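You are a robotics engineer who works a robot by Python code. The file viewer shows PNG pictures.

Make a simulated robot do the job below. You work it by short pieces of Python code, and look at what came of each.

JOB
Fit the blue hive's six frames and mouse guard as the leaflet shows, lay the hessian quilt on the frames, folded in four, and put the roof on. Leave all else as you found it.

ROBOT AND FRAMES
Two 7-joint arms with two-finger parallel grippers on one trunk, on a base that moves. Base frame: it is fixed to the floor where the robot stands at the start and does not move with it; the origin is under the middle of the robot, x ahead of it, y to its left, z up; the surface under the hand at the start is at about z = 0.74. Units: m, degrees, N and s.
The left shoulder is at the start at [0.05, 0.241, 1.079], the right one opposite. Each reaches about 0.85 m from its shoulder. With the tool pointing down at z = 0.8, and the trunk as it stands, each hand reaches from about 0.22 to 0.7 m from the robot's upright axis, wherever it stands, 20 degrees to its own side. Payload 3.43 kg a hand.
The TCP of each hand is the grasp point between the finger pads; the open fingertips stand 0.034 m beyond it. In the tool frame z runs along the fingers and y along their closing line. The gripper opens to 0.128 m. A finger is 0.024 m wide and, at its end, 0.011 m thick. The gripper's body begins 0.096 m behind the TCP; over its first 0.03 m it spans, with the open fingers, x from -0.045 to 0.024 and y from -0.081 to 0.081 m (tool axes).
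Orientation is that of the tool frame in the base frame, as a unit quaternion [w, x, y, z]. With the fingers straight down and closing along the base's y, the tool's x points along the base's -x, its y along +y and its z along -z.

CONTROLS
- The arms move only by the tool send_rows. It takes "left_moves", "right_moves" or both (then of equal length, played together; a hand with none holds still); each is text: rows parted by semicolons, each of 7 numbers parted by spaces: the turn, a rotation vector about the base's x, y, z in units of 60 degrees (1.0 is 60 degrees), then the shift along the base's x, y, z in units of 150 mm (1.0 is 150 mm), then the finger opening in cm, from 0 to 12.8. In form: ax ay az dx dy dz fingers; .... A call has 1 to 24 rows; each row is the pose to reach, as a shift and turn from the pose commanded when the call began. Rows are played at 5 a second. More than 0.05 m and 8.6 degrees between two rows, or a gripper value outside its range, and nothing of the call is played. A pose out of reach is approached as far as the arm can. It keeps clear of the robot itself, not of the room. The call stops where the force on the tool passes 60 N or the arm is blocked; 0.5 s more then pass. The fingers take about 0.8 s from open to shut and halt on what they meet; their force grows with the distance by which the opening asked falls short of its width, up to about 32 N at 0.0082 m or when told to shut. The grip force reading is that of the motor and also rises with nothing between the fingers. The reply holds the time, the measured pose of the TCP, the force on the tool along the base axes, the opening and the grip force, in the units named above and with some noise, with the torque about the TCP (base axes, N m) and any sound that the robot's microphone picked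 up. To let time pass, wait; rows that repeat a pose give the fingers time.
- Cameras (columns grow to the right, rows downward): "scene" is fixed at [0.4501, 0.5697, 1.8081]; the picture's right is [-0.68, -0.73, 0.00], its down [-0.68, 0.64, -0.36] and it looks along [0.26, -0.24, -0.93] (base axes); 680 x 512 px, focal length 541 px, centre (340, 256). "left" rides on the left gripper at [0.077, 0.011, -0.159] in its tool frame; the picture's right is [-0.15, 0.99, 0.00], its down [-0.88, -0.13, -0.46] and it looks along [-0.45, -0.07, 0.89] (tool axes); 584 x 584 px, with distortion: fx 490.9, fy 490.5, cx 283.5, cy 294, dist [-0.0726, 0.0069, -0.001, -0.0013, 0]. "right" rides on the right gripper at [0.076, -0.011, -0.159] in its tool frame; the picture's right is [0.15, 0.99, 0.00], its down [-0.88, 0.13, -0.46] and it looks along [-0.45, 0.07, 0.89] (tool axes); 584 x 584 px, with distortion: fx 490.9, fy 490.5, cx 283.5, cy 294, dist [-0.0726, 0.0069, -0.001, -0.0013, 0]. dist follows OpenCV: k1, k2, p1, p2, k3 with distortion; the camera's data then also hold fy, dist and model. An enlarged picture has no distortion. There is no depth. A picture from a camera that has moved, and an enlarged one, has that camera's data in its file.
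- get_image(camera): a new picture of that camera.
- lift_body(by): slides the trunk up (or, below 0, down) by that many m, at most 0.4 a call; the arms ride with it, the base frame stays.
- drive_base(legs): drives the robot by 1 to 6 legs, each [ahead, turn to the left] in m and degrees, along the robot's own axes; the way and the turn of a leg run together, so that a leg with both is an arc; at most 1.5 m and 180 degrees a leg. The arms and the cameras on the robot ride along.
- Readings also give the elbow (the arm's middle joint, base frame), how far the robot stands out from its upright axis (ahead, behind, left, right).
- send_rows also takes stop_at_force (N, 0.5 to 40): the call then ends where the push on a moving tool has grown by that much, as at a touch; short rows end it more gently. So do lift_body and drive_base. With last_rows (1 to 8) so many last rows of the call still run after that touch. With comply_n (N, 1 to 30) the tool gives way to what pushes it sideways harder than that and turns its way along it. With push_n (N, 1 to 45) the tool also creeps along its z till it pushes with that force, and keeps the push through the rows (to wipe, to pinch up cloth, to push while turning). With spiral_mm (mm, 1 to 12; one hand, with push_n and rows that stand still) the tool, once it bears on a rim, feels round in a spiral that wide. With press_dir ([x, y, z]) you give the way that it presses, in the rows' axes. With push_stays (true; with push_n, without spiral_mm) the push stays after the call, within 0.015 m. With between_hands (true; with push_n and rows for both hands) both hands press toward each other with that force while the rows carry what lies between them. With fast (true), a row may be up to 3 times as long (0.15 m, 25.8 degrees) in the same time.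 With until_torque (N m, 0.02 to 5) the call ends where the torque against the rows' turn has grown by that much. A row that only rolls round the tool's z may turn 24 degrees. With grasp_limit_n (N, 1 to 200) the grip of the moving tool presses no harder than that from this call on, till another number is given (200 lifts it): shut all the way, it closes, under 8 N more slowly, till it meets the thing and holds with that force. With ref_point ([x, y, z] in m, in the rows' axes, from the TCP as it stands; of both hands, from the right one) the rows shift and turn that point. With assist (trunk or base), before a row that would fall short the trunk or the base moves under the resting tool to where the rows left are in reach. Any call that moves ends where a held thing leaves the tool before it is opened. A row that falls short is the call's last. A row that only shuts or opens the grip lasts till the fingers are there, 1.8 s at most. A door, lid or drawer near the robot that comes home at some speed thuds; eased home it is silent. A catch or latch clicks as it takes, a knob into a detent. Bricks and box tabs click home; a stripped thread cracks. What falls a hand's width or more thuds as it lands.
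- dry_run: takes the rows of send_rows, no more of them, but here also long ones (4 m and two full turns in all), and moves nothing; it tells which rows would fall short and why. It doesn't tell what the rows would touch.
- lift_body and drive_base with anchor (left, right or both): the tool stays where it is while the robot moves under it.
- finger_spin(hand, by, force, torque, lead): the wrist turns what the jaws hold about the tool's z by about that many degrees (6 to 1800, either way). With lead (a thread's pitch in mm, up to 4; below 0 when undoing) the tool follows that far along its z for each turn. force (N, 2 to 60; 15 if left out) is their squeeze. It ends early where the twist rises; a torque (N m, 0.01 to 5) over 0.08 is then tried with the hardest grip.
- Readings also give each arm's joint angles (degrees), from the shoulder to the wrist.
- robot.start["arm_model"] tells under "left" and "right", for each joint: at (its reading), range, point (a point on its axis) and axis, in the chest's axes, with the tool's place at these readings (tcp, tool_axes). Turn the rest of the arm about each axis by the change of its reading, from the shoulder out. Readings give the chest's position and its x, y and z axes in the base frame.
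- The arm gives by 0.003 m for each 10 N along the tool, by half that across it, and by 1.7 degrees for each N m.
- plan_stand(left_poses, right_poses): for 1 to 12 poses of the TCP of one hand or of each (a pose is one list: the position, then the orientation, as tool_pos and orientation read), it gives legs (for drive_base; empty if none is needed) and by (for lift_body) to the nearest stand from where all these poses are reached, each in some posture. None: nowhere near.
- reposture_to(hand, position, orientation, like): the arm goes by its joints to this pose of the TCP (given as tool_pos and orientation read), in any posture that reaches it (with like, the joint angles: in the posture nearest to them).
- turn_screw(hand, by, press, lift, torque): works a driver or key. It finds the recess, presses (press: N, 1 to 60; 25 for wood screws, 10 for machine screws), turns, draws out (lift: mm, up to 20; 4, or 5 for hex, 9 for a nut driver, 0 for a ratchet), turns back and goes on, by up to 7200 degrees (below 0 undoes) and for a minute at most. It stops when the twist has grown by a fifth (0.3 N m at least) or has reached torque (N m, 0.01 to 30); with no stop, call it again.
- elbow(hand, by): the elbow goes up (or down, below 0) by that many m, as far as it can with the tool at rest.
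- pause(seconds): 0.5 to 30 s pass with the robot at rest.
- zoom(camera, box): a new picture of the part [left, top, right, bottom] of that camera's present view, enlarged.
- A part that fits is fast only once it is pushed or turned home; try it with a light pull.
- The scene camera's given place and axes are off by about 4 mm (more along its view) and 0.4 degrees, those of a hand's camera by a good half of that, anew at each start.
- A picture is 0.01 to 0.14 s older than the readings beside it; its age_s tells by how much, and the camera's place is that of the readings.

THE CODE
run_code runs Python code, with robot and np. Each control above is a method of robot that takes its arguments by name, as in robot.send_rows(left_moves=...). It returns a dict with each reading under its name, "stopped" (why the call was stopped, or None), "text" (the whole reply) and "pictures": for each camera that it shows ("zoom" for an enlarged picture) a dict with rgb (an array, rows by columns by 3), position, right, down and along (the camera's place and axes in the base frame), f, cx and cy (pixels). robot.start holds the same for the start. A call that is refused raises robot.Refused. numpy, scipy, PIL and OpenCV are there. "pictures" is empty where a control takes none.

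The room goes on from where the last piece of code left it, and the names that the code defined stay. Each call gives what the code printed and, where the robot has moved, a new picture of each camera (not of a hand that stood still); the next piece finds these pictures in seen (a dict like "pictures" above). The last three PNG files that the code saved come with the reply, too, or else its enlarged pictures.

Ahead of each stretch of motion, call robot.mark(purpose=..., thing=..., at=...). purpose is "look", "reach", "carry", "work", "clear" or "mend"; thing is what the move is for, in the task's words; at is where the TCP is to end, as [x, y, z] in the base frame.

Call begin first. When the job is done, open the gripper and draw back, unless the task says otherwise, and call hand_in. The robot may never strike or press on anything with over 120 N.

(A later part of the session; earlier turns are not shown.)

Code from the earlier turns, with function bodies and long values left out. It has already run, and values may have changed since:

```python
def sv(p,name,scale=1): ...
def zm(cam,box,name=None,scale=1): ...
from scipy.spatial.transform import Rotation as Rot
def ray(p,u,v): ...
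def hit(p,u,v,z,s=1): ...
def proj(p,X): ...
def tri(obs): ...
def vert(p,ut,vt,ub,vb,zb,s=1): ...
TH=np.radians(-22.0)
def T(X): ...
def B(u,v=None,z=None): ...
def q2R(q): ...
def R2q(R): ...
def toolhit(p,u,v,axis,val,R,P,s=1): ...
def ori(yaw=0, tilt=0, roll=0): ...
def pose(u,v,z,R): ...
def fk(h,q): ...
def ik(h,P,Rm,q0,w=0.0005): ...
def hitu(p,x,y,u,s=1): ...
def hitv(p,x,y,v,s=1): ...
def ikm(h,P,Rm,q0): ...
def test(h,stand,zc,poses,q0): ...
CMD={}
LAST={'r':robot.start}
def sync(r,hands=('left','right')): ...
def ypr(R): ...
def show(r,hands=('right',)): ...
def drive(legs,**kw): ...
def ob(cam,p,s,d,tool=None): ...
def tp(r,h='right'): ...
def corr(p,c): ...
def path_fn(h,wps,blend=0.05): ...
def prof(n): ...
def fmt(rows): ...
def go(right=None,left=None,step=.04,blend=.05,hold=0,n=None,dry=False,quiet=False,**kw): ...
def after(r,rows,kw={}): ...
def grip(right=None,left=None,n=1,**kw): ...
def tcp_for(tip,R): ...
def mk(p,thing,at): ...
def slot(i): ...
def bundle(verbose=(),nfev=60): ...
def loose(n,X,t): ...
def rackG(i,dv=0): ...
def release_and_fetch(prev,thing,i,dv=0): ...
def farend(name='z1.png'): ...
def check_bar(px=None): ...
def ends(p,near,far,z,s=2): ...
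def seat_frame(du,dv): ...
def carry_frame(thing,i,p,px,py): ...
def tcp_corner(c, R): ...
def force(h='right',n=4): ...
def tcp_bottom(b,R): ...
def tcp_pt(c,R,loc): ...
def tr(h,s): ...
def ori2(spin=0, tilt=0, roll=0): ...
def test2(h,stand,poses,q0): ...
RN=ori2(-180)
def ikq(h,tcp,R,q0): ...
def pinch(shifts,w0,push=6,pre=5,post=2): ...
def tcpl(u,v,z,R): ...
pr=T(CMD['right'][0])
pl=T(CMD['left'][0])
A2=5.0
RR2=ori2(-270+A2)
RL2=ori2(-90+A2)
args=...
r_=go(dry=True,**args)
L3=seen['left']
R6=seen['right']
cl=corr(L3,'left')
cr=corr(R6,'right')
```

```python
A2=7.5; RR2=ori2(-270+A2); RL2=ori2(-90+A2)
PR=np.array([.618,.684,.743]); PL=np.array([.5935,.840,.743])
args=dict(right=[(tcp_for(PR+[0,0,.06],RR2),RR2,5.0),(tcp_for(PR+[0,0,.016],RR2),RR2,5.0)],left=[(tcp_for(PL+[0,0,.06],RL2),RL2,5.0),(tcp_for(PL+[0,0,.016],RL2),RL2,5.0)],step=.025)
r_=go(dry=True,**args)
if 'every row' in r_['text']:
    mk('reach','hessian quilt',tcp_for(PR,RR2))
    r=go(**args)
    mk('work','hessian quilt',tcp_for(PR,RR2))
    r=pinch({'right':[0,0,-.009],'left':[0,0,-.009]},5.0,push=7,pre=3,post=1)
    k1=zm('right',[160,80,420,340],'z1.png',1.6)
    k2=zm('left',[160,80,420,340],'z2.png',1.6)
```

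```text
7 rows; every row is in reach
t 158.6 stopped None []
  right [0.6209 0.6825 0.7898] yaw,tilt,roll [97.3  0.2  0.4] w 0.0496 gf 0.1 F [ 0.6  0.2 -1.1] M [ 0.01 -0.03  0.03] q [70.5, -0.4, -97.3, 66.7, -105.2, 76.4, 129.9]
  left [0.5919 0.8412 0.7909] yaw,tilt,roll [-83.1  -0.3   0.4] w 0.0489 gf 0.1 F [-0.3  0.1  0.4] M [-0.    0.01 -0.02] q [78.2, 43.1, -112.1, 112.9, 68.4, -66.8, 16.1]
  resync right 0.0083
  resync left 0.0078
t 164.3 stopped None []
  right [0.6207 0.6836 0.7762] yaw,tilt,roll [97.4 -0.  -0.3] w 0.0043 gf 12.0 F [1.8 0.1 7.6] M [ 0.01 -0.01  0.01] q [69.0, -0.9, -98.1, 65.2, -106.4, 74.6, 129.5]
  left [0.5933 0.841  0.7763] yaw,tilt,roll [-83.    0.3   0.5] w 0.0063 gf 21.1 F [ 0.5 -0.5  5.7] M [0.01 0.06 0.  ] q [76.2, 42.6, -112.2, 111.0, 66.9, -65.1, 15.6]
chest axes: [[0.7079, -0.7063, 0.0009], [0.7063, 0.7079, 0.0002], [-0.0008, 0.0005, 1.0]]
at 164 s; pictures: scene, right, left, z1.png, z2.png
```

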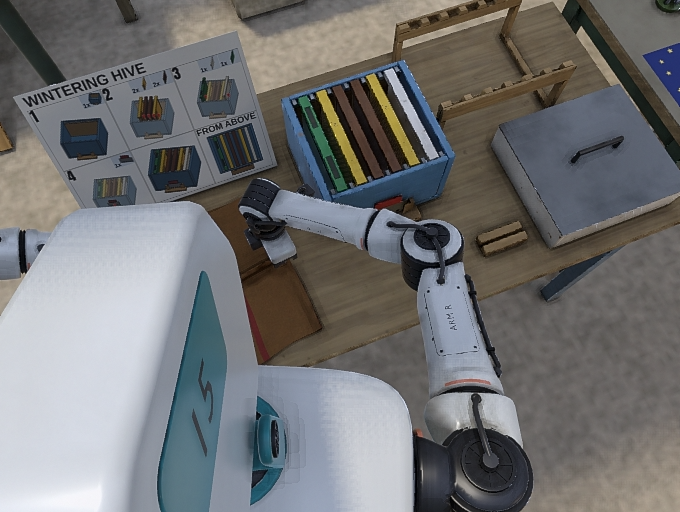

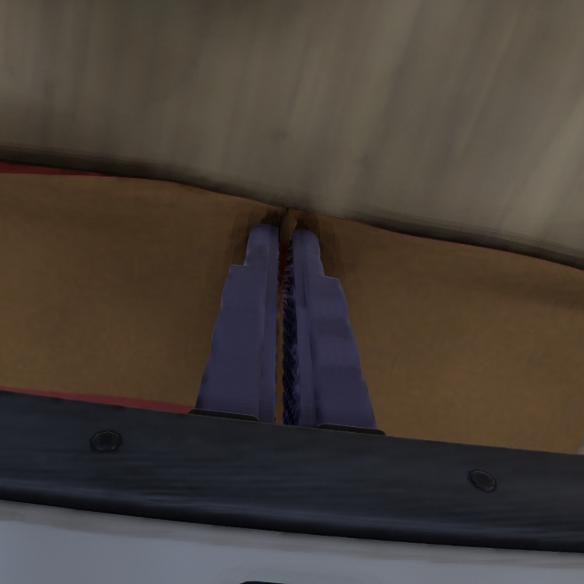

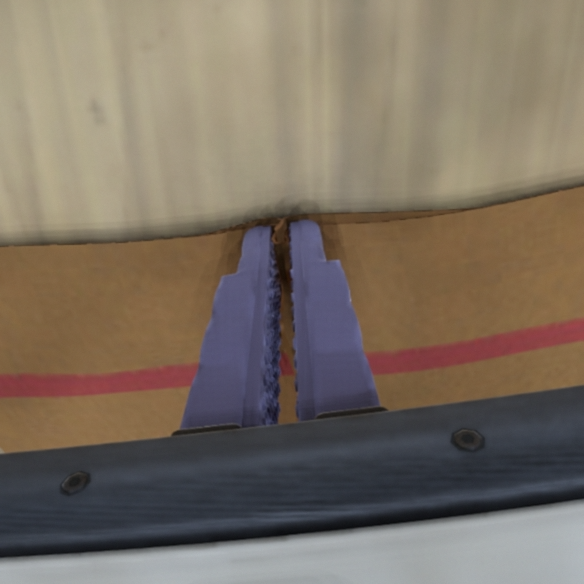

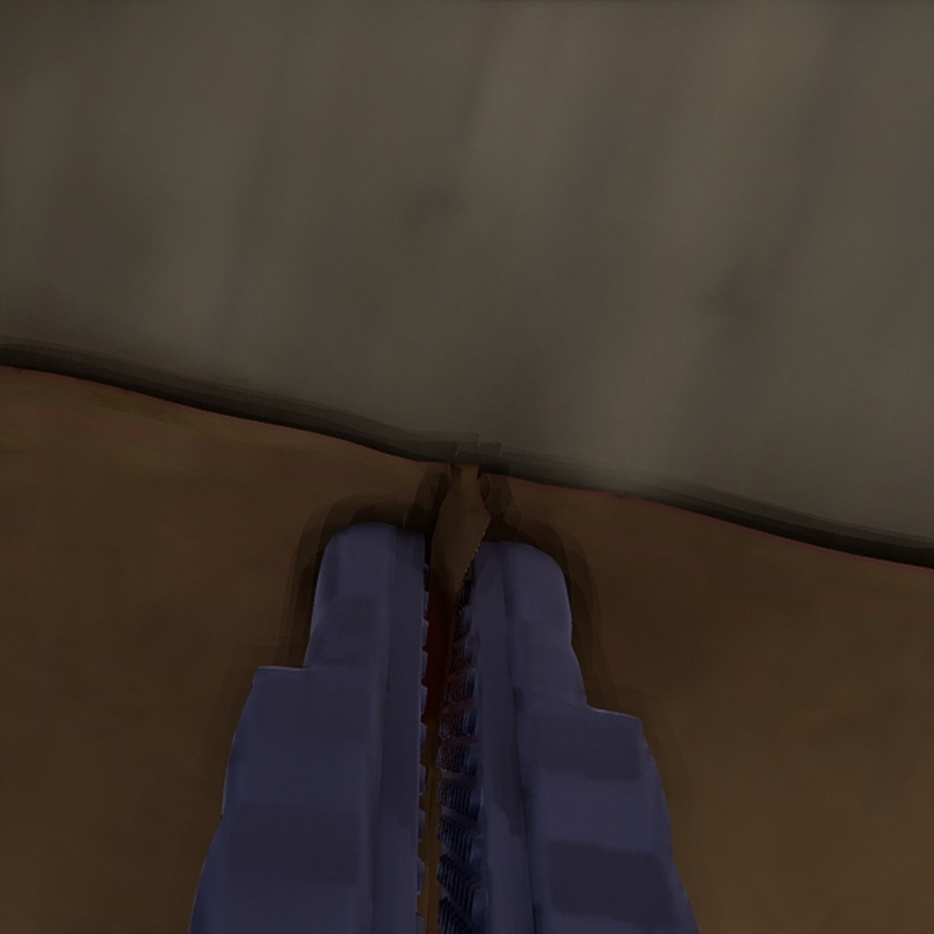

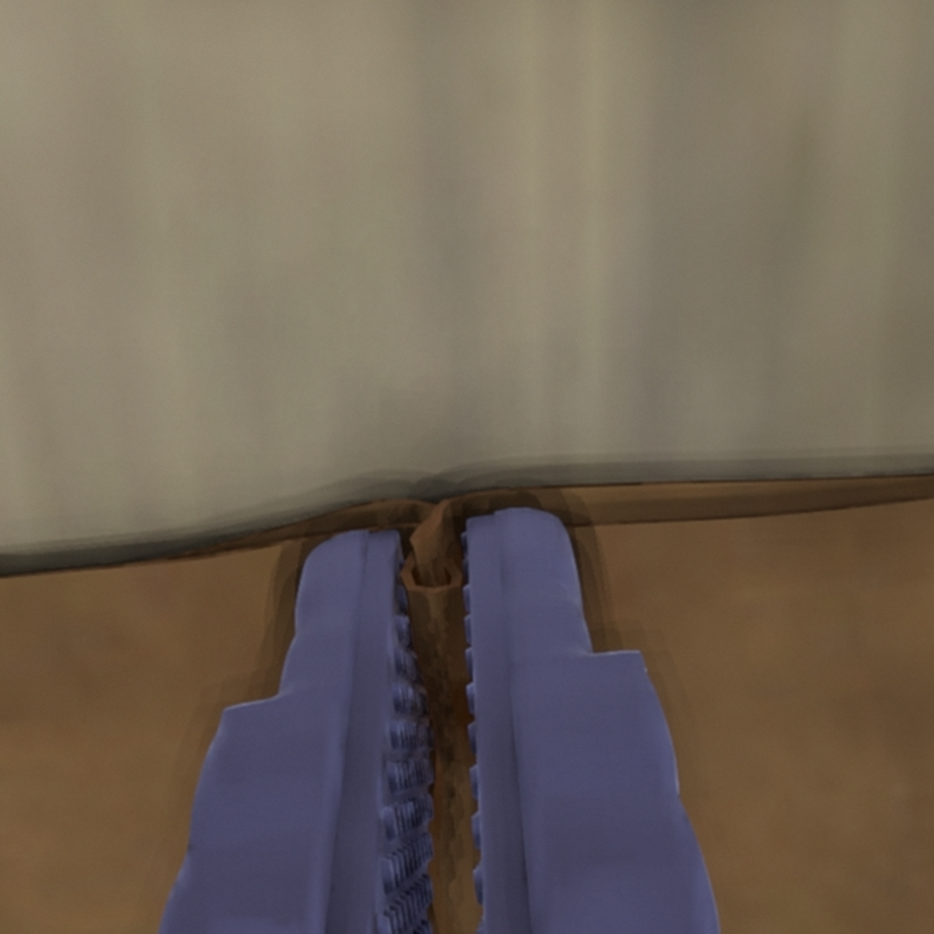

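```python
pr=T(CMD['right'][0]); pl=T(CMD['left'][0])
args=dict(right=[(pr+[0,0,.205],)],left=[(pl+[0,0,.205],)],step=.022)
r_=go(dry=True,**args)
mk('work','hessian quilt',pr+[0,0,.205])
if 'every row' in r_['text']: r=go(**args)
k1=zm('right',[160,0,420,260],'z1.png',1.6)
k2=zm('left',[160,0,420,260],'z2.png',1.6)
k3=zm('scene',[190,160,330,300],'z3.png',1.8)
```

```text
12 rows; every row is in reach
t 167.2 stopped None []
  right [0.618  0.6831 0.9807] yaw,tilt,roll [97.3  0.1  0.2] w 0.004 gf 11.3 F [-0.   1.6 -0.8] M [-0.01  0.01  0.  ] q [87.4, 3.3, -85.4, 78.9, -93.2, 93.9, 135.2]
  left [0.593  0.8427 0.9777] yaw,tilt,roll [-83.    0.1   0.3] w 0.0064 gf 20.8 F [-0.4 -1.4  0.2] M [-0.03  0.01  0.02] q [97.2, 49.7, -97.3, 124.1, 92.6, -85.8, 14.1]
at 168 s; pictures: scene, right, left, z1.png, z2.png, z3.png
```

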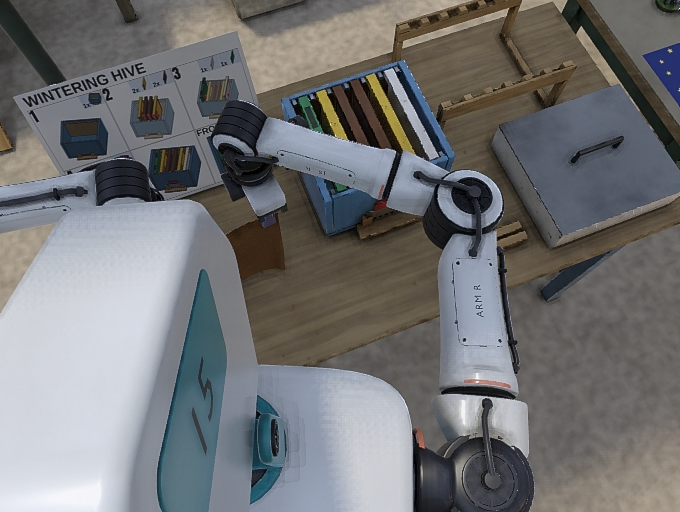

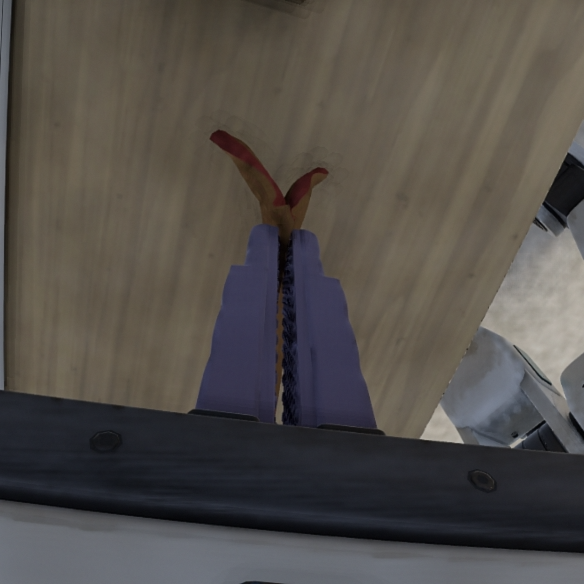

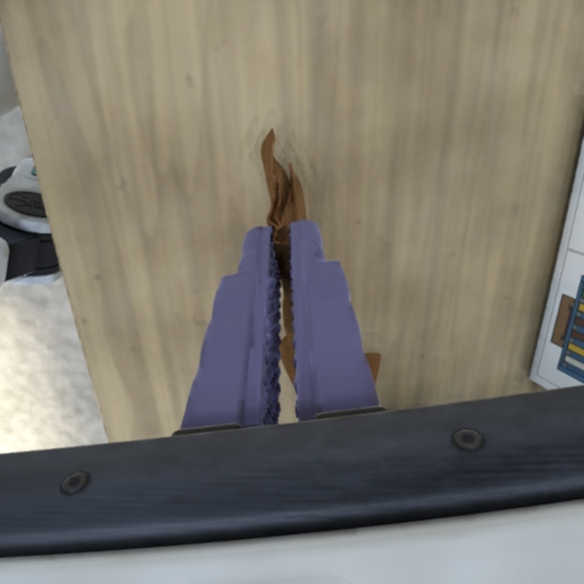

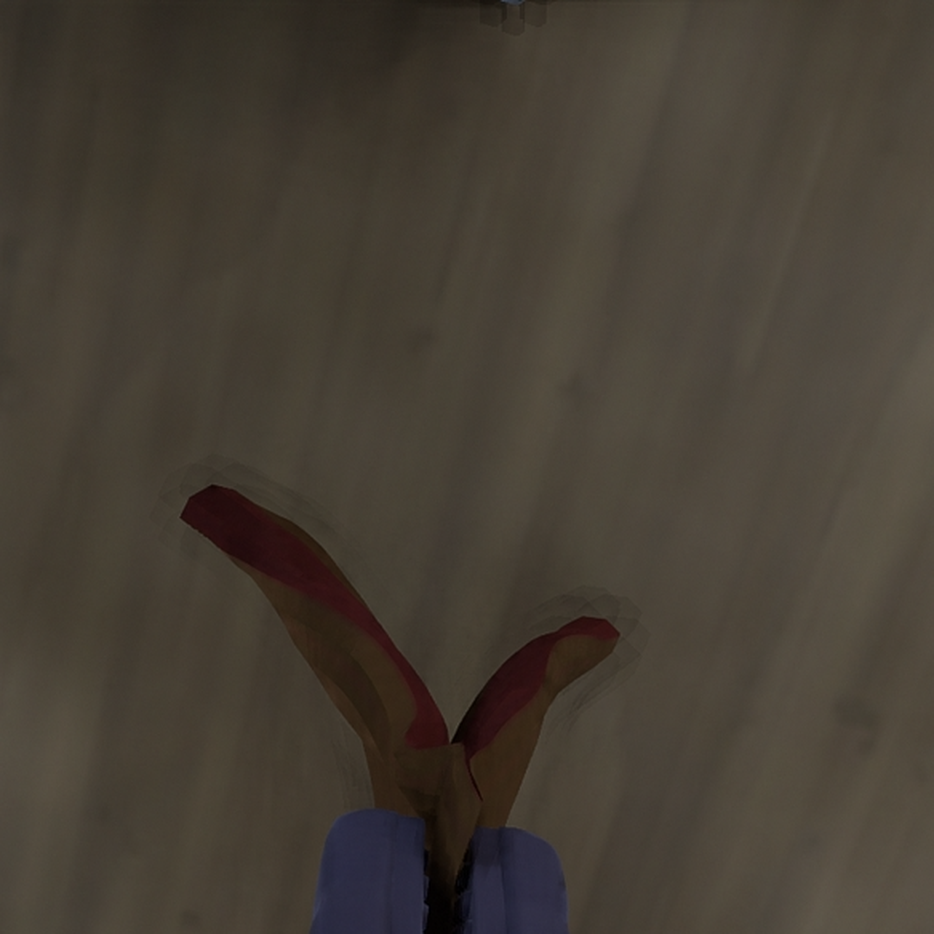

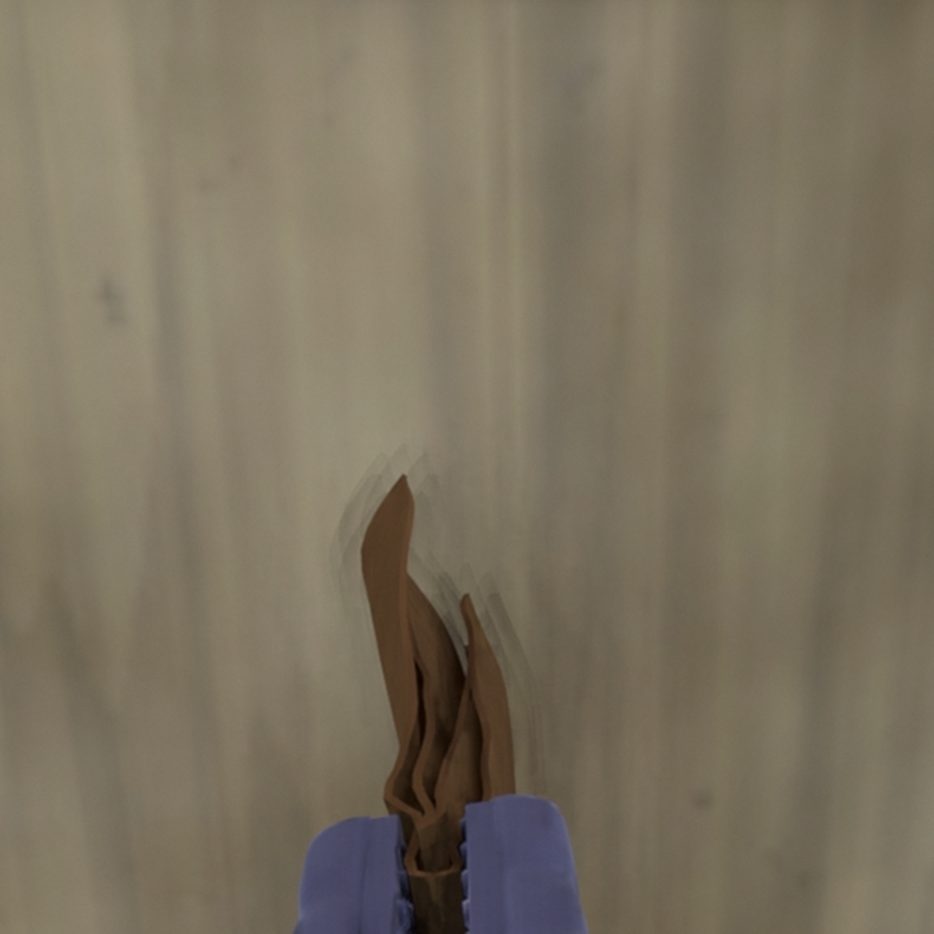

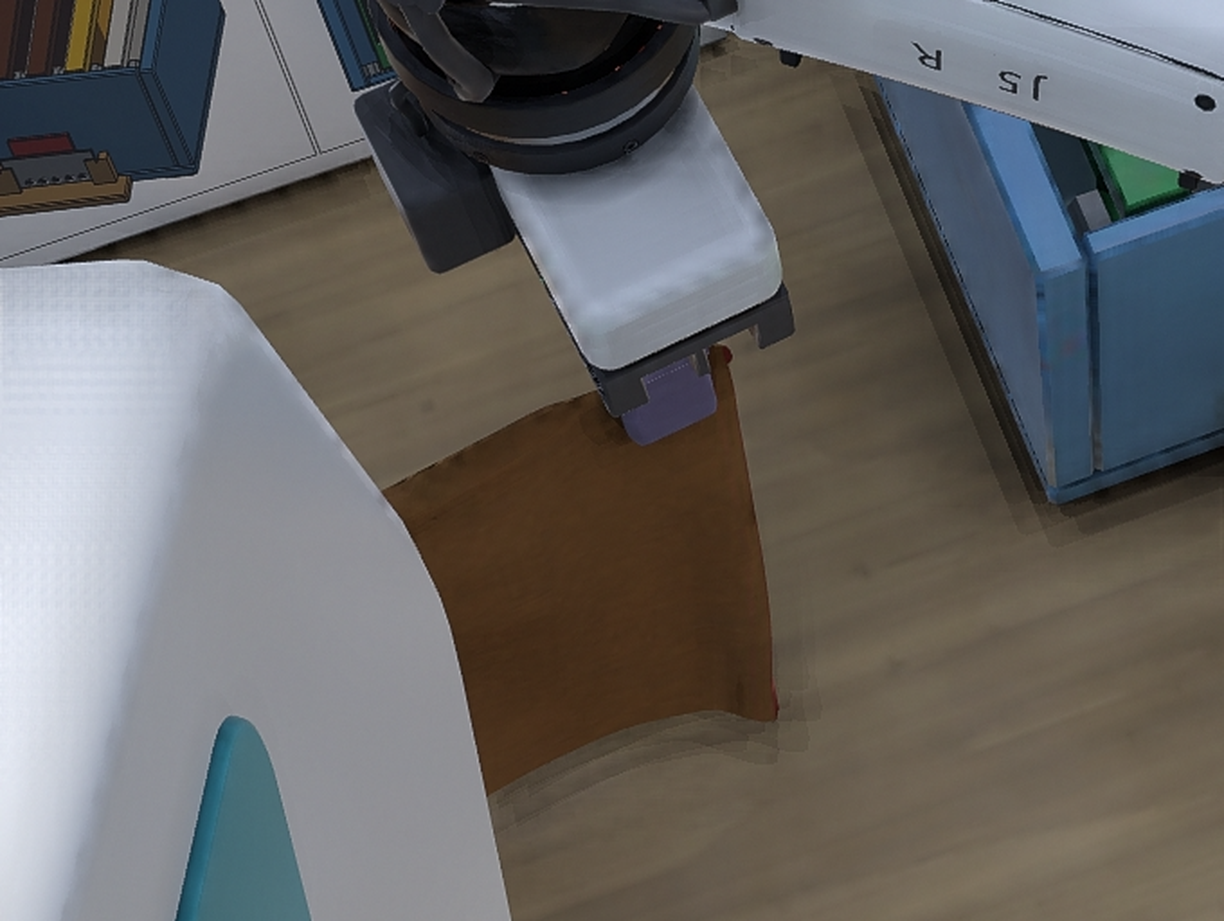

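```python
SEP=np.linalg.norm((CMD['right'][0]-CMD['left'][0])[:2]); dd=T(CMD['left'][0]-CMD['right'][0]); ang=np.degrees(np.arctan2(-dd[0],dd[1])); print(SEP,ang,ypr(CMD['right'][1]),ypr(CMD['left'][1]))
SR=ypr(CMD['right'][1])[0]-ang; SL=ypr(CMD['left'][1])[0]-ang
def pair(u,v,z,a,tilt=0):
    """middle of the ridge at the fingertips, ridge turned by a from the v axis"""
    e=np.array([-np.sin(np.radians(a)),np.cos(np.radians(a)),0])*SEP/2
    Rz=Rot.from_euler('z',a,degrees=True)
    Rr=Rz*ori2(SR,tilt); Rl=Rz*ori2(SL,tilt); m=np.array([u,v,z])
    return (tcp_for(m-e,Rr),Rr),(tcp_for(m+e,Rl),Rl)
def both(ps,**kw):
    w=[pair(*p) for p in ps]; return go(right=[x[0] for x in w],left=[x[1] for x in w],**kw)
stand=(.175,.47,3)
for h,i in (('right',0),('left',1)):
    print(h); ps=[]
    for p in [(.575,.46,1.04,8,5),(.64,.441,1.035,1,10),(.72,.441,1.0,1,12),(.835,.441,.925,1,15)]:
        w=pair(*p)[i]; ps.append(('p',T(B(w[0])+w[1].apply([0,0,.034])),w[1],1.207))
    test2(h,stand,ps,LAST['r'][h+'_joint angles'])
m=np.array([.1855,.8197])+Rot.from_euler('z',-22.6,degrees=True).apply([.40,-.01,0])[:2]; print(m)
r_=both([(.59,.74,1.0,0,2),(m[0],m[1],1.04,-22.6+6,5)],step=.025,dry=True)
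```

```text
0.15975196399418704 9.895223112918577 [97.4 -0.  -0.3] [-83.    0.3   0.5]
right
  p        [ 134.   28. -121.  113.  -61.   69.  157.] 0.0 0.0 el [0.45 0.11 1.4 ] wr [0.56 0.38 1.31]
  p        [ 130.   30. -122.  108.  -69.   69.  161.] 0.0 0.0 el [0.46 0.1  1.38] wr [0.59 0.36 1.3 ]
  p        [ 111.   30. -109.   93.  -83.   76.  155.] 0.0 0.0 el [0.51 0.11 1.3 ] wr [0.67 0.36 1.26]
  p        [ 90.  20. -94.  61. -99.  76. 138.] 0.0 0.0 el [0.54 0.16 1.2 ] wr [0.77 0.36 1.19]
left
  p        [ 118.   22. -101.  109.  109.  -82.   -5.] 0.0 0.0 el [0.47 0.83 1.34] wr [0.54 0.54 1.31]
  p        [ 114.   17. -102.   97.  103.  -81.  -18.] 0.0 0.0 el [0.49 0.8  1.33] wr [0.59 0.52 1.3 ]
  p        [ 105.   12. -101.   80.   95.  -80.  -28.] 0.0 0.0 el [0.51 0.78 1.28] wr [0.66 0.52 1.26]
  p        [ 89.  -2. -92.  41.  81. -76. -50.] 0.0 0.0 el [0.52 0.7  1.2 ] wr [0.76 0.52 1.19]
[0.5509 0.6567]
10 rows; every row is in reach
at 169 s; pictures: scene
```

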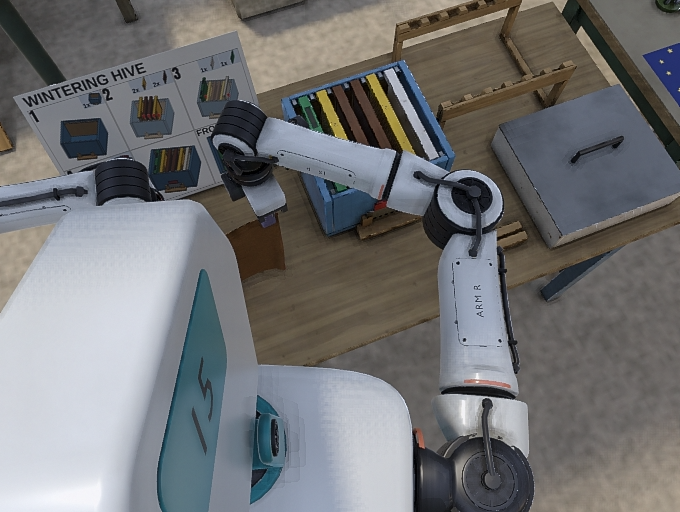

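```python
mk('carry','hessian quilt',pair(.835,.441,.925,1,15)[0][0])
r=both([(.59,.74,1.0,0,2),(m[0],m[1],1.04,-22.6+6,5)],step=.025)
x,y,hd=r['robot x, y, heading']; Gp=B(.168,.462,0); d=Gp[:2]-[x,y]; a=np.degrees(np.arctan2(d[1],d[0]))
r=drive([[0,float(a-hd)],[float(np.linalg.norm(d)),0]])
if not r['stopped']:
    x,y,hd=r['robot x, y, heading']
    r=drive([[0,float(2+np.degrees(TH)-hd)]])
show(r,('left','right'))
```

```text
t 171.4 stopped None []
  right [0.525  0.581  1.0705] yaw,tilt,roll [70.8  0.4 -4.3] w 0.0036 gf 11.8 F [ 0.2  0.9 -0.9] M [0.01 0.01 0.04] q [98.0, 29.6, -80.8, 109.5, -83.2, 98.5, 167.0]
  left [0.5718 0.7361 1.0714] yaw,tilt,roll [-109.3   -0.5    4.9] w 0.0058 gf 19.8 F [ 0.7 -0.9  0. ] M [-0.03  0.01  0.02] q [107.2, 27.8, -90.1, 112.0, 102.1, -92.1, -2.0]
base [0.1612 0.471 ] -94.0 stopped None stands out [0.465, 0.28, 0.421, 0.437]
base [0.1616 0.4667] 0.1999999999999993 stopped None stands out [0.465, 0.28, 0.422, 0.436]
t 181.7 stopped None []
  left [0.5511 0.5467 1.0697] yaw,tilt,roll [-85.9  -0.6   4.6] w 0.0034 gf 31.4 F [ 0.9 -0.8  1. ] M [-0.04  0.01 -0.05] q [107.0, 27.8, -90.0, 111.7, 102.3, -92.2, -2.1]
  right [0.5688 0.3877 1.0687] yaw,tilt,roll [94.2  0.3 -4.6] w 0.0035 gf 10.6 F [-0.4  0.4  0.3] M [ 0.01  0.02 -0.04] q [98.0, 29.4, -80.9, 109.7, -83.3, 98.5, 167.3]
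at 182 s; pictures: scene, right, left
```

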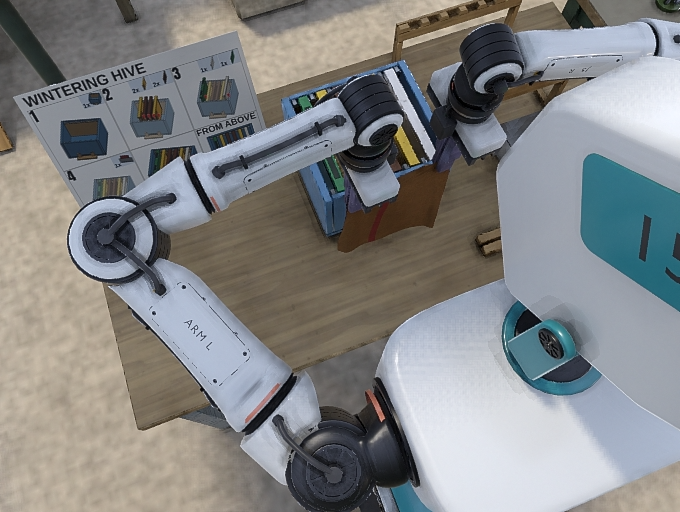

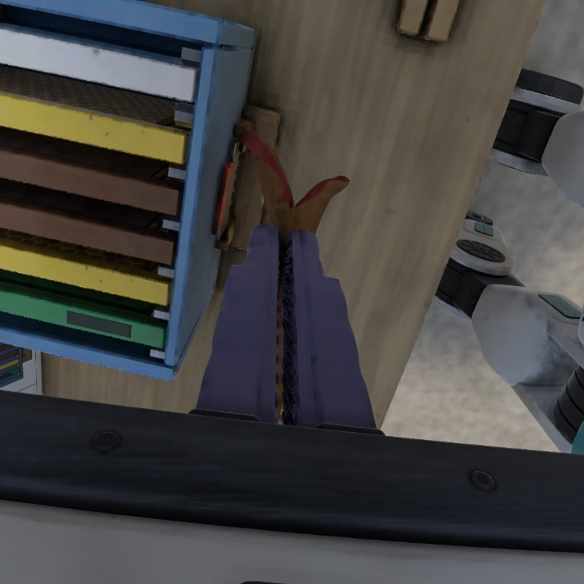

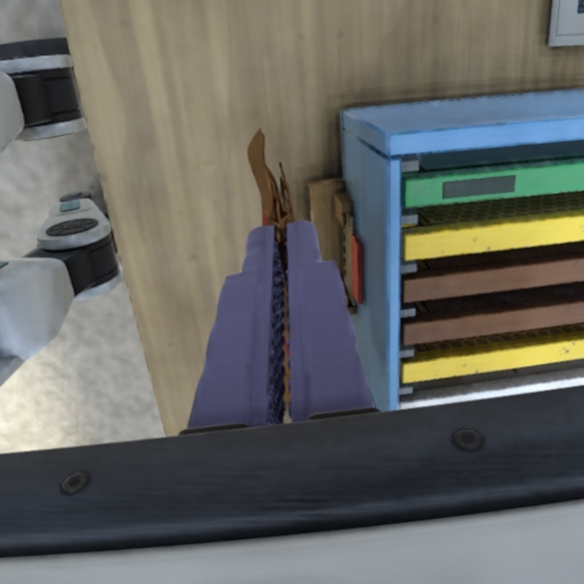

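```python
k1=zm('left',[200,100,360,260],'z1.png',1.6)
k2=zm('right',[200,100,380,280],'z2.png',1.6)
k3=zm('scene',[315,140,475,260],'z3.png',2)
```

```text
at 182 s; pictures: z1.png, z2.png, z3.png
```

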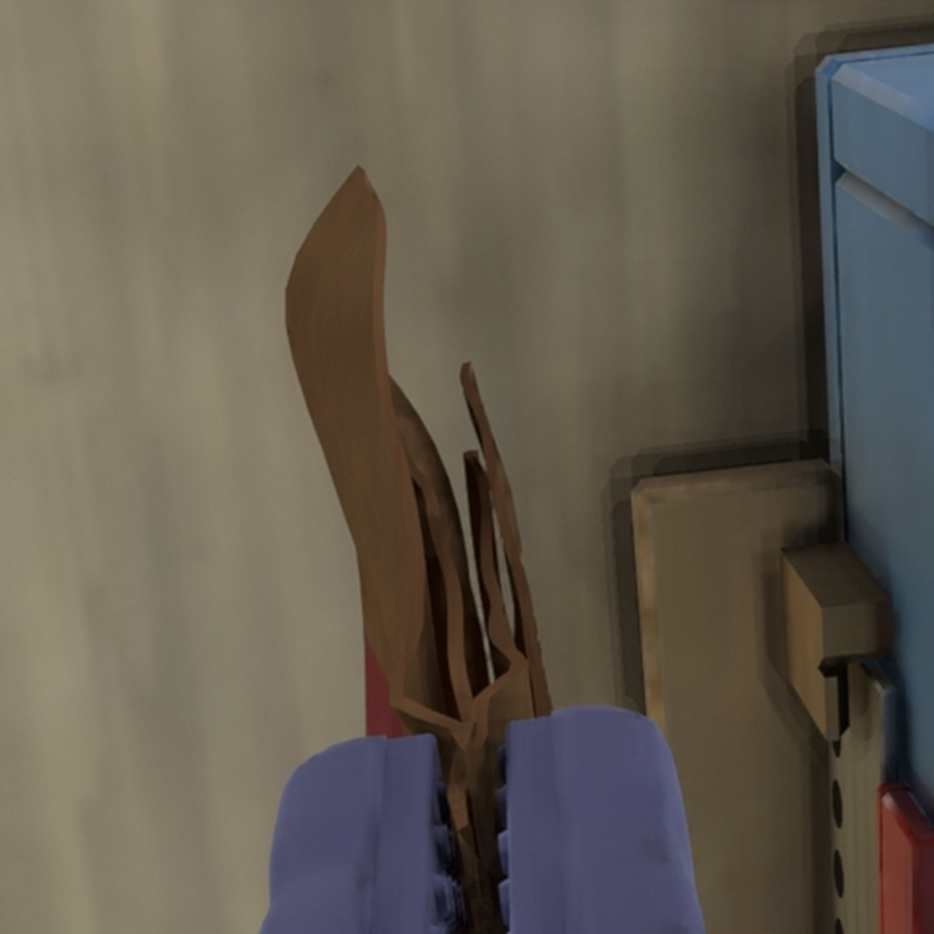

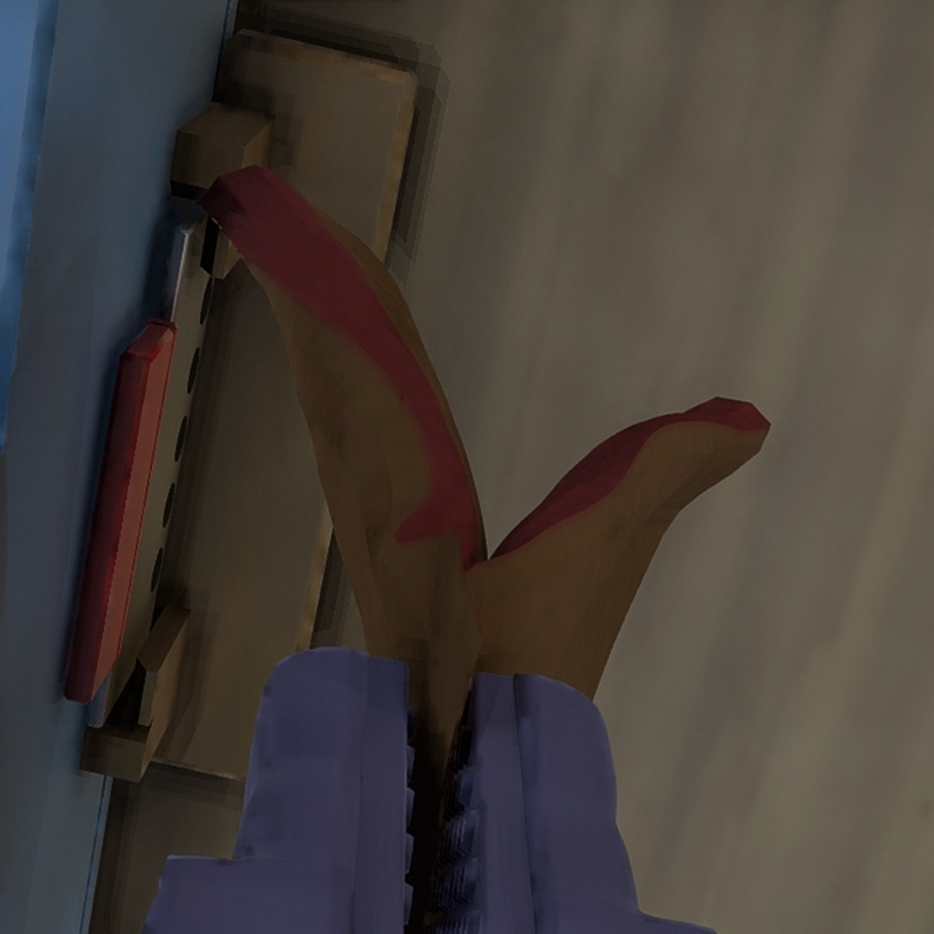

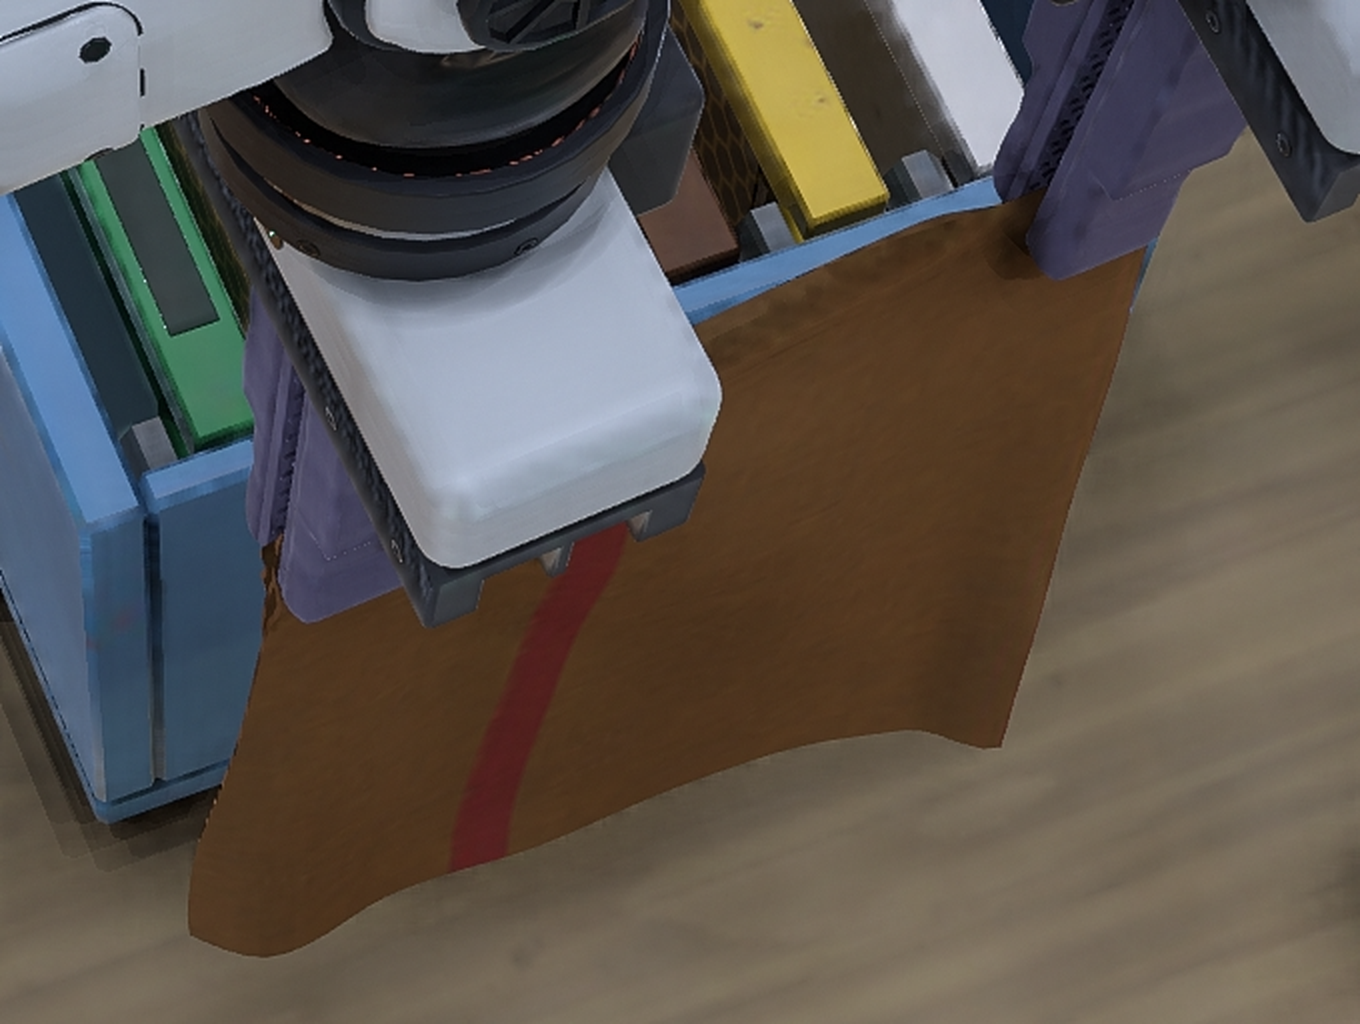

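```python
c=corr(k3,'scene')
print('bottom',hitu(c,478,862,.553,2),hitu(c,800,745,.562,2),'ridge',hitu(c,850,250,.566,2))
ps=[(.64,.442,1.035,1.5,9),(.715,.441,1.0,1,12),(.78,.441,.955,1,15),(.836,.441,.927,1,17)]
r_=both(ps,step=.017,blend=.03,dry=True)
if 'every row' in r_['text']:
    mk('carry','hessian quilt',pair(*ps[-1])[0][0])
    r=both(ps,step=.017,blend=.03)
    k3=zm('scene',[275,50,465,215],'z3.png',2)
```

```text
bottom [0.553  0.5081 0.8476] [0.562  0.4224 0.826 ] ridge [0.566  0.4411 1.0598]
21 rows; every row is in reach
t 186.5 stopped None []
  right [0.8264 0.3595 0.9605] yaw,tilt,roll [ 88.3   0.9 -17.1] w 0.0036 gf 11.0 F [-0.4  1.  -0.3] M [0.07 0.03 0.03] q [86.9, 13.8, -88.0, 54.7, -104.3, 76.3, 134.1]
  left [0.8234 0.5221 0.9608] yaw,tilt,roll [-91.8  -0.9  17. ] w 0.0034 gf 31.9 F [-0.2 -2.4  0.3] M [-0.07  0.04 -0.04] q [90.8, 2.7, -97.1, 45.9, 83.3, -73.6, -46.8]
at 187 s; pictures: scene, right, left, z3.png
```

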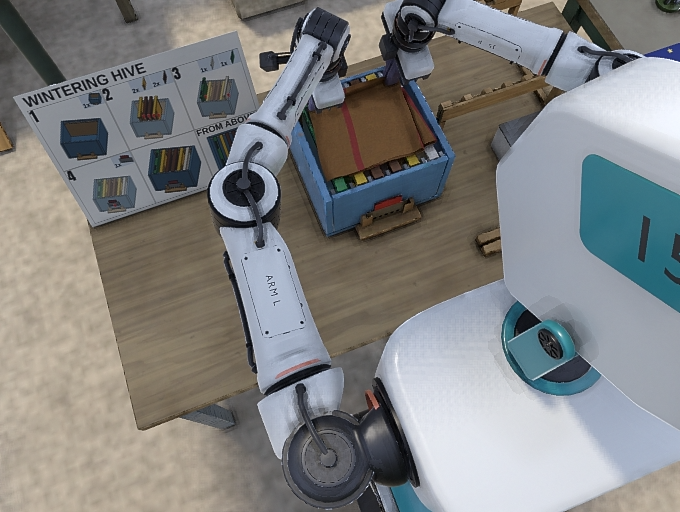

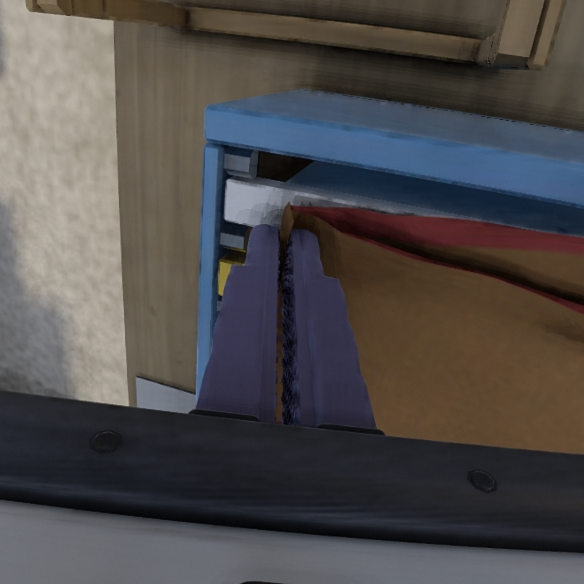

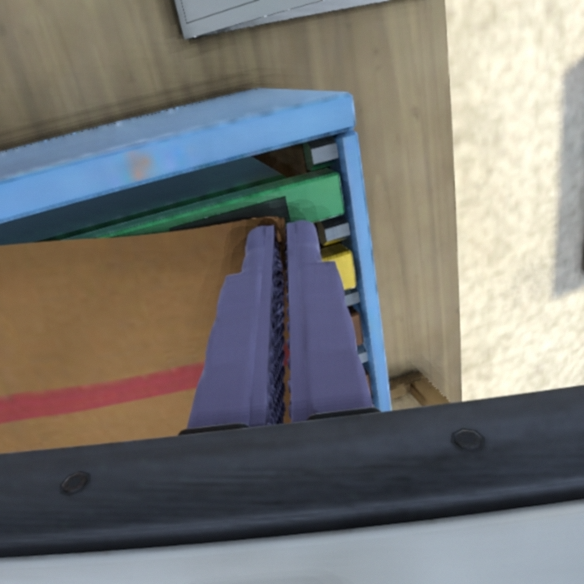

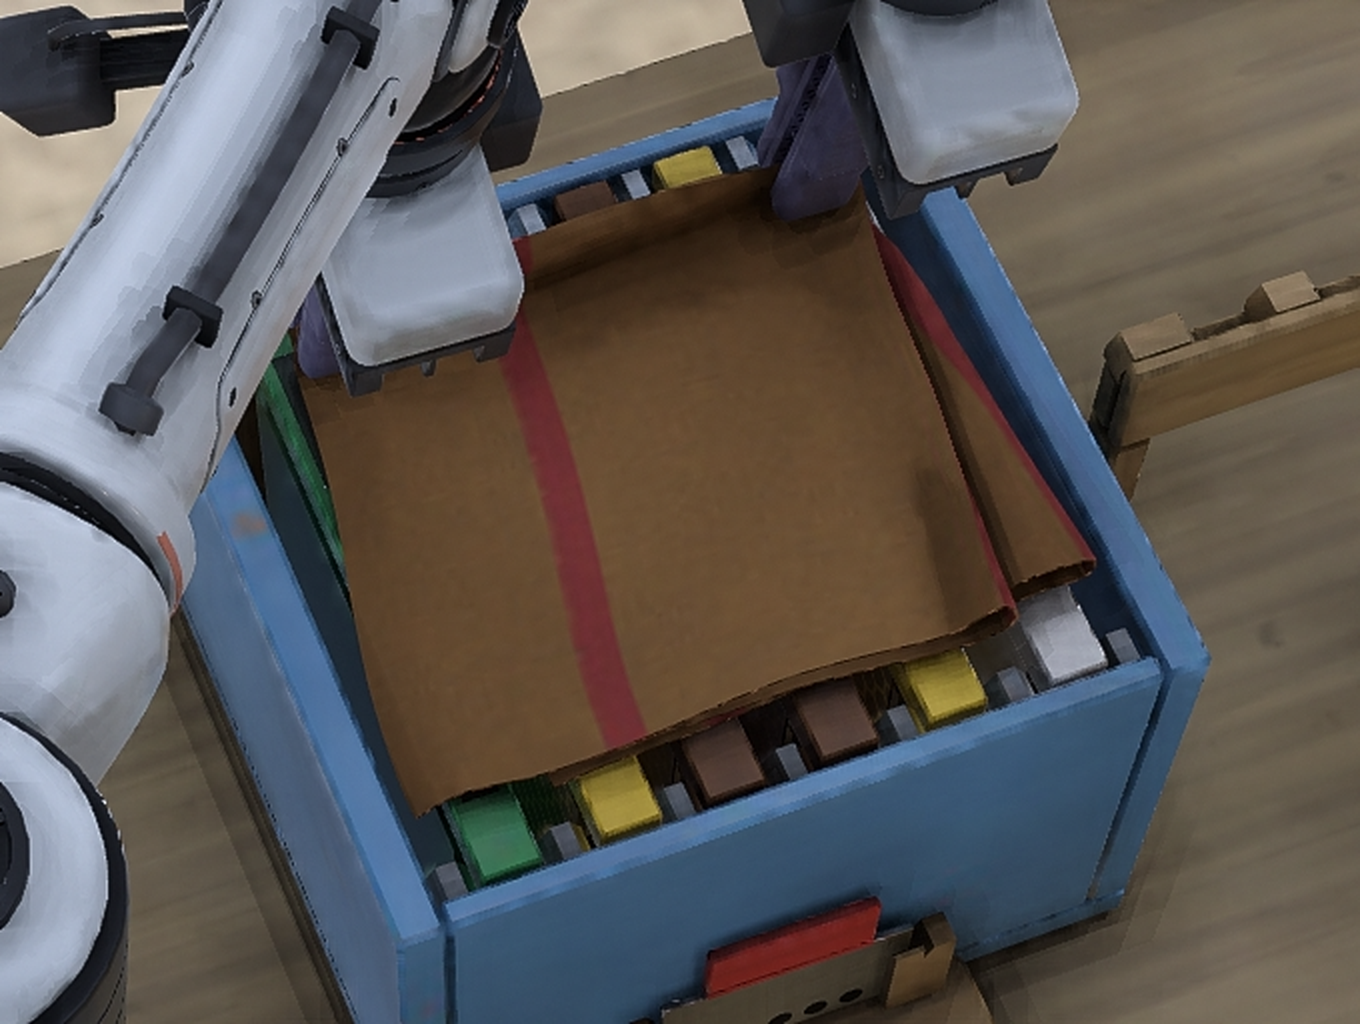

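```python
r=both([(.839,.441,.922,1,17)],n=2)
mk('clear','hessian quilt',T(CMD['right'][0])+[.01,0,.06])
r=grip(right=2.6,left=2.6)
k3=zm('scene',[275,50,465,215],'z3.png',2)
```

```text
t 187.3 stopped None []
  right [0.8293 0.3607 0.9556] yaw,tilt,roll [ 88.2   1.  -17.1] w 0.0036 gf 11.1 F [-0.7 -0.2  0.7] M [ 0.01  0.04 -0.01] q [86.5, 13.0, -88.1, 53.1, -104.4, 75.7, 133.5]
  left [0.8278 0.5217 0.9552] yaw,tilt,roll [-91.7  -1.   17. ] w 0.0034 gf 31.7 F [ 0.5 -0.4  1. ] M [-0.04  0.02 -0.02] q [90.1, 1.7, -97.0, 43.6, 83.1, -73.1, -47.9]
t 188.0 stopped None []
  right [0.8292 0.3606 0.9557] yaw,tilt,roll [ 88.2   1.  -17.1] w 0.0258 gf 0.1 F [ 0.1 -0.9  0.5] M [-0.01 -0.01 -0.02] q [86.5, 13.1, -88.1, 53.2, -104.5, 75.7, 133.6]
  left [0.8279 0.5216 0.9557] yaw,tilt,roll [-91.7  -1.   17. ] w 0.0256 gf 0.0 F [1.3 0.4 1.1] M [0.01 0.01 0.02] q [90.1, 1.7, -97.0, 43.7, 83.1, -73.0, -47.8]
at 188 s; pictures: scene, right, left, z3.png
```

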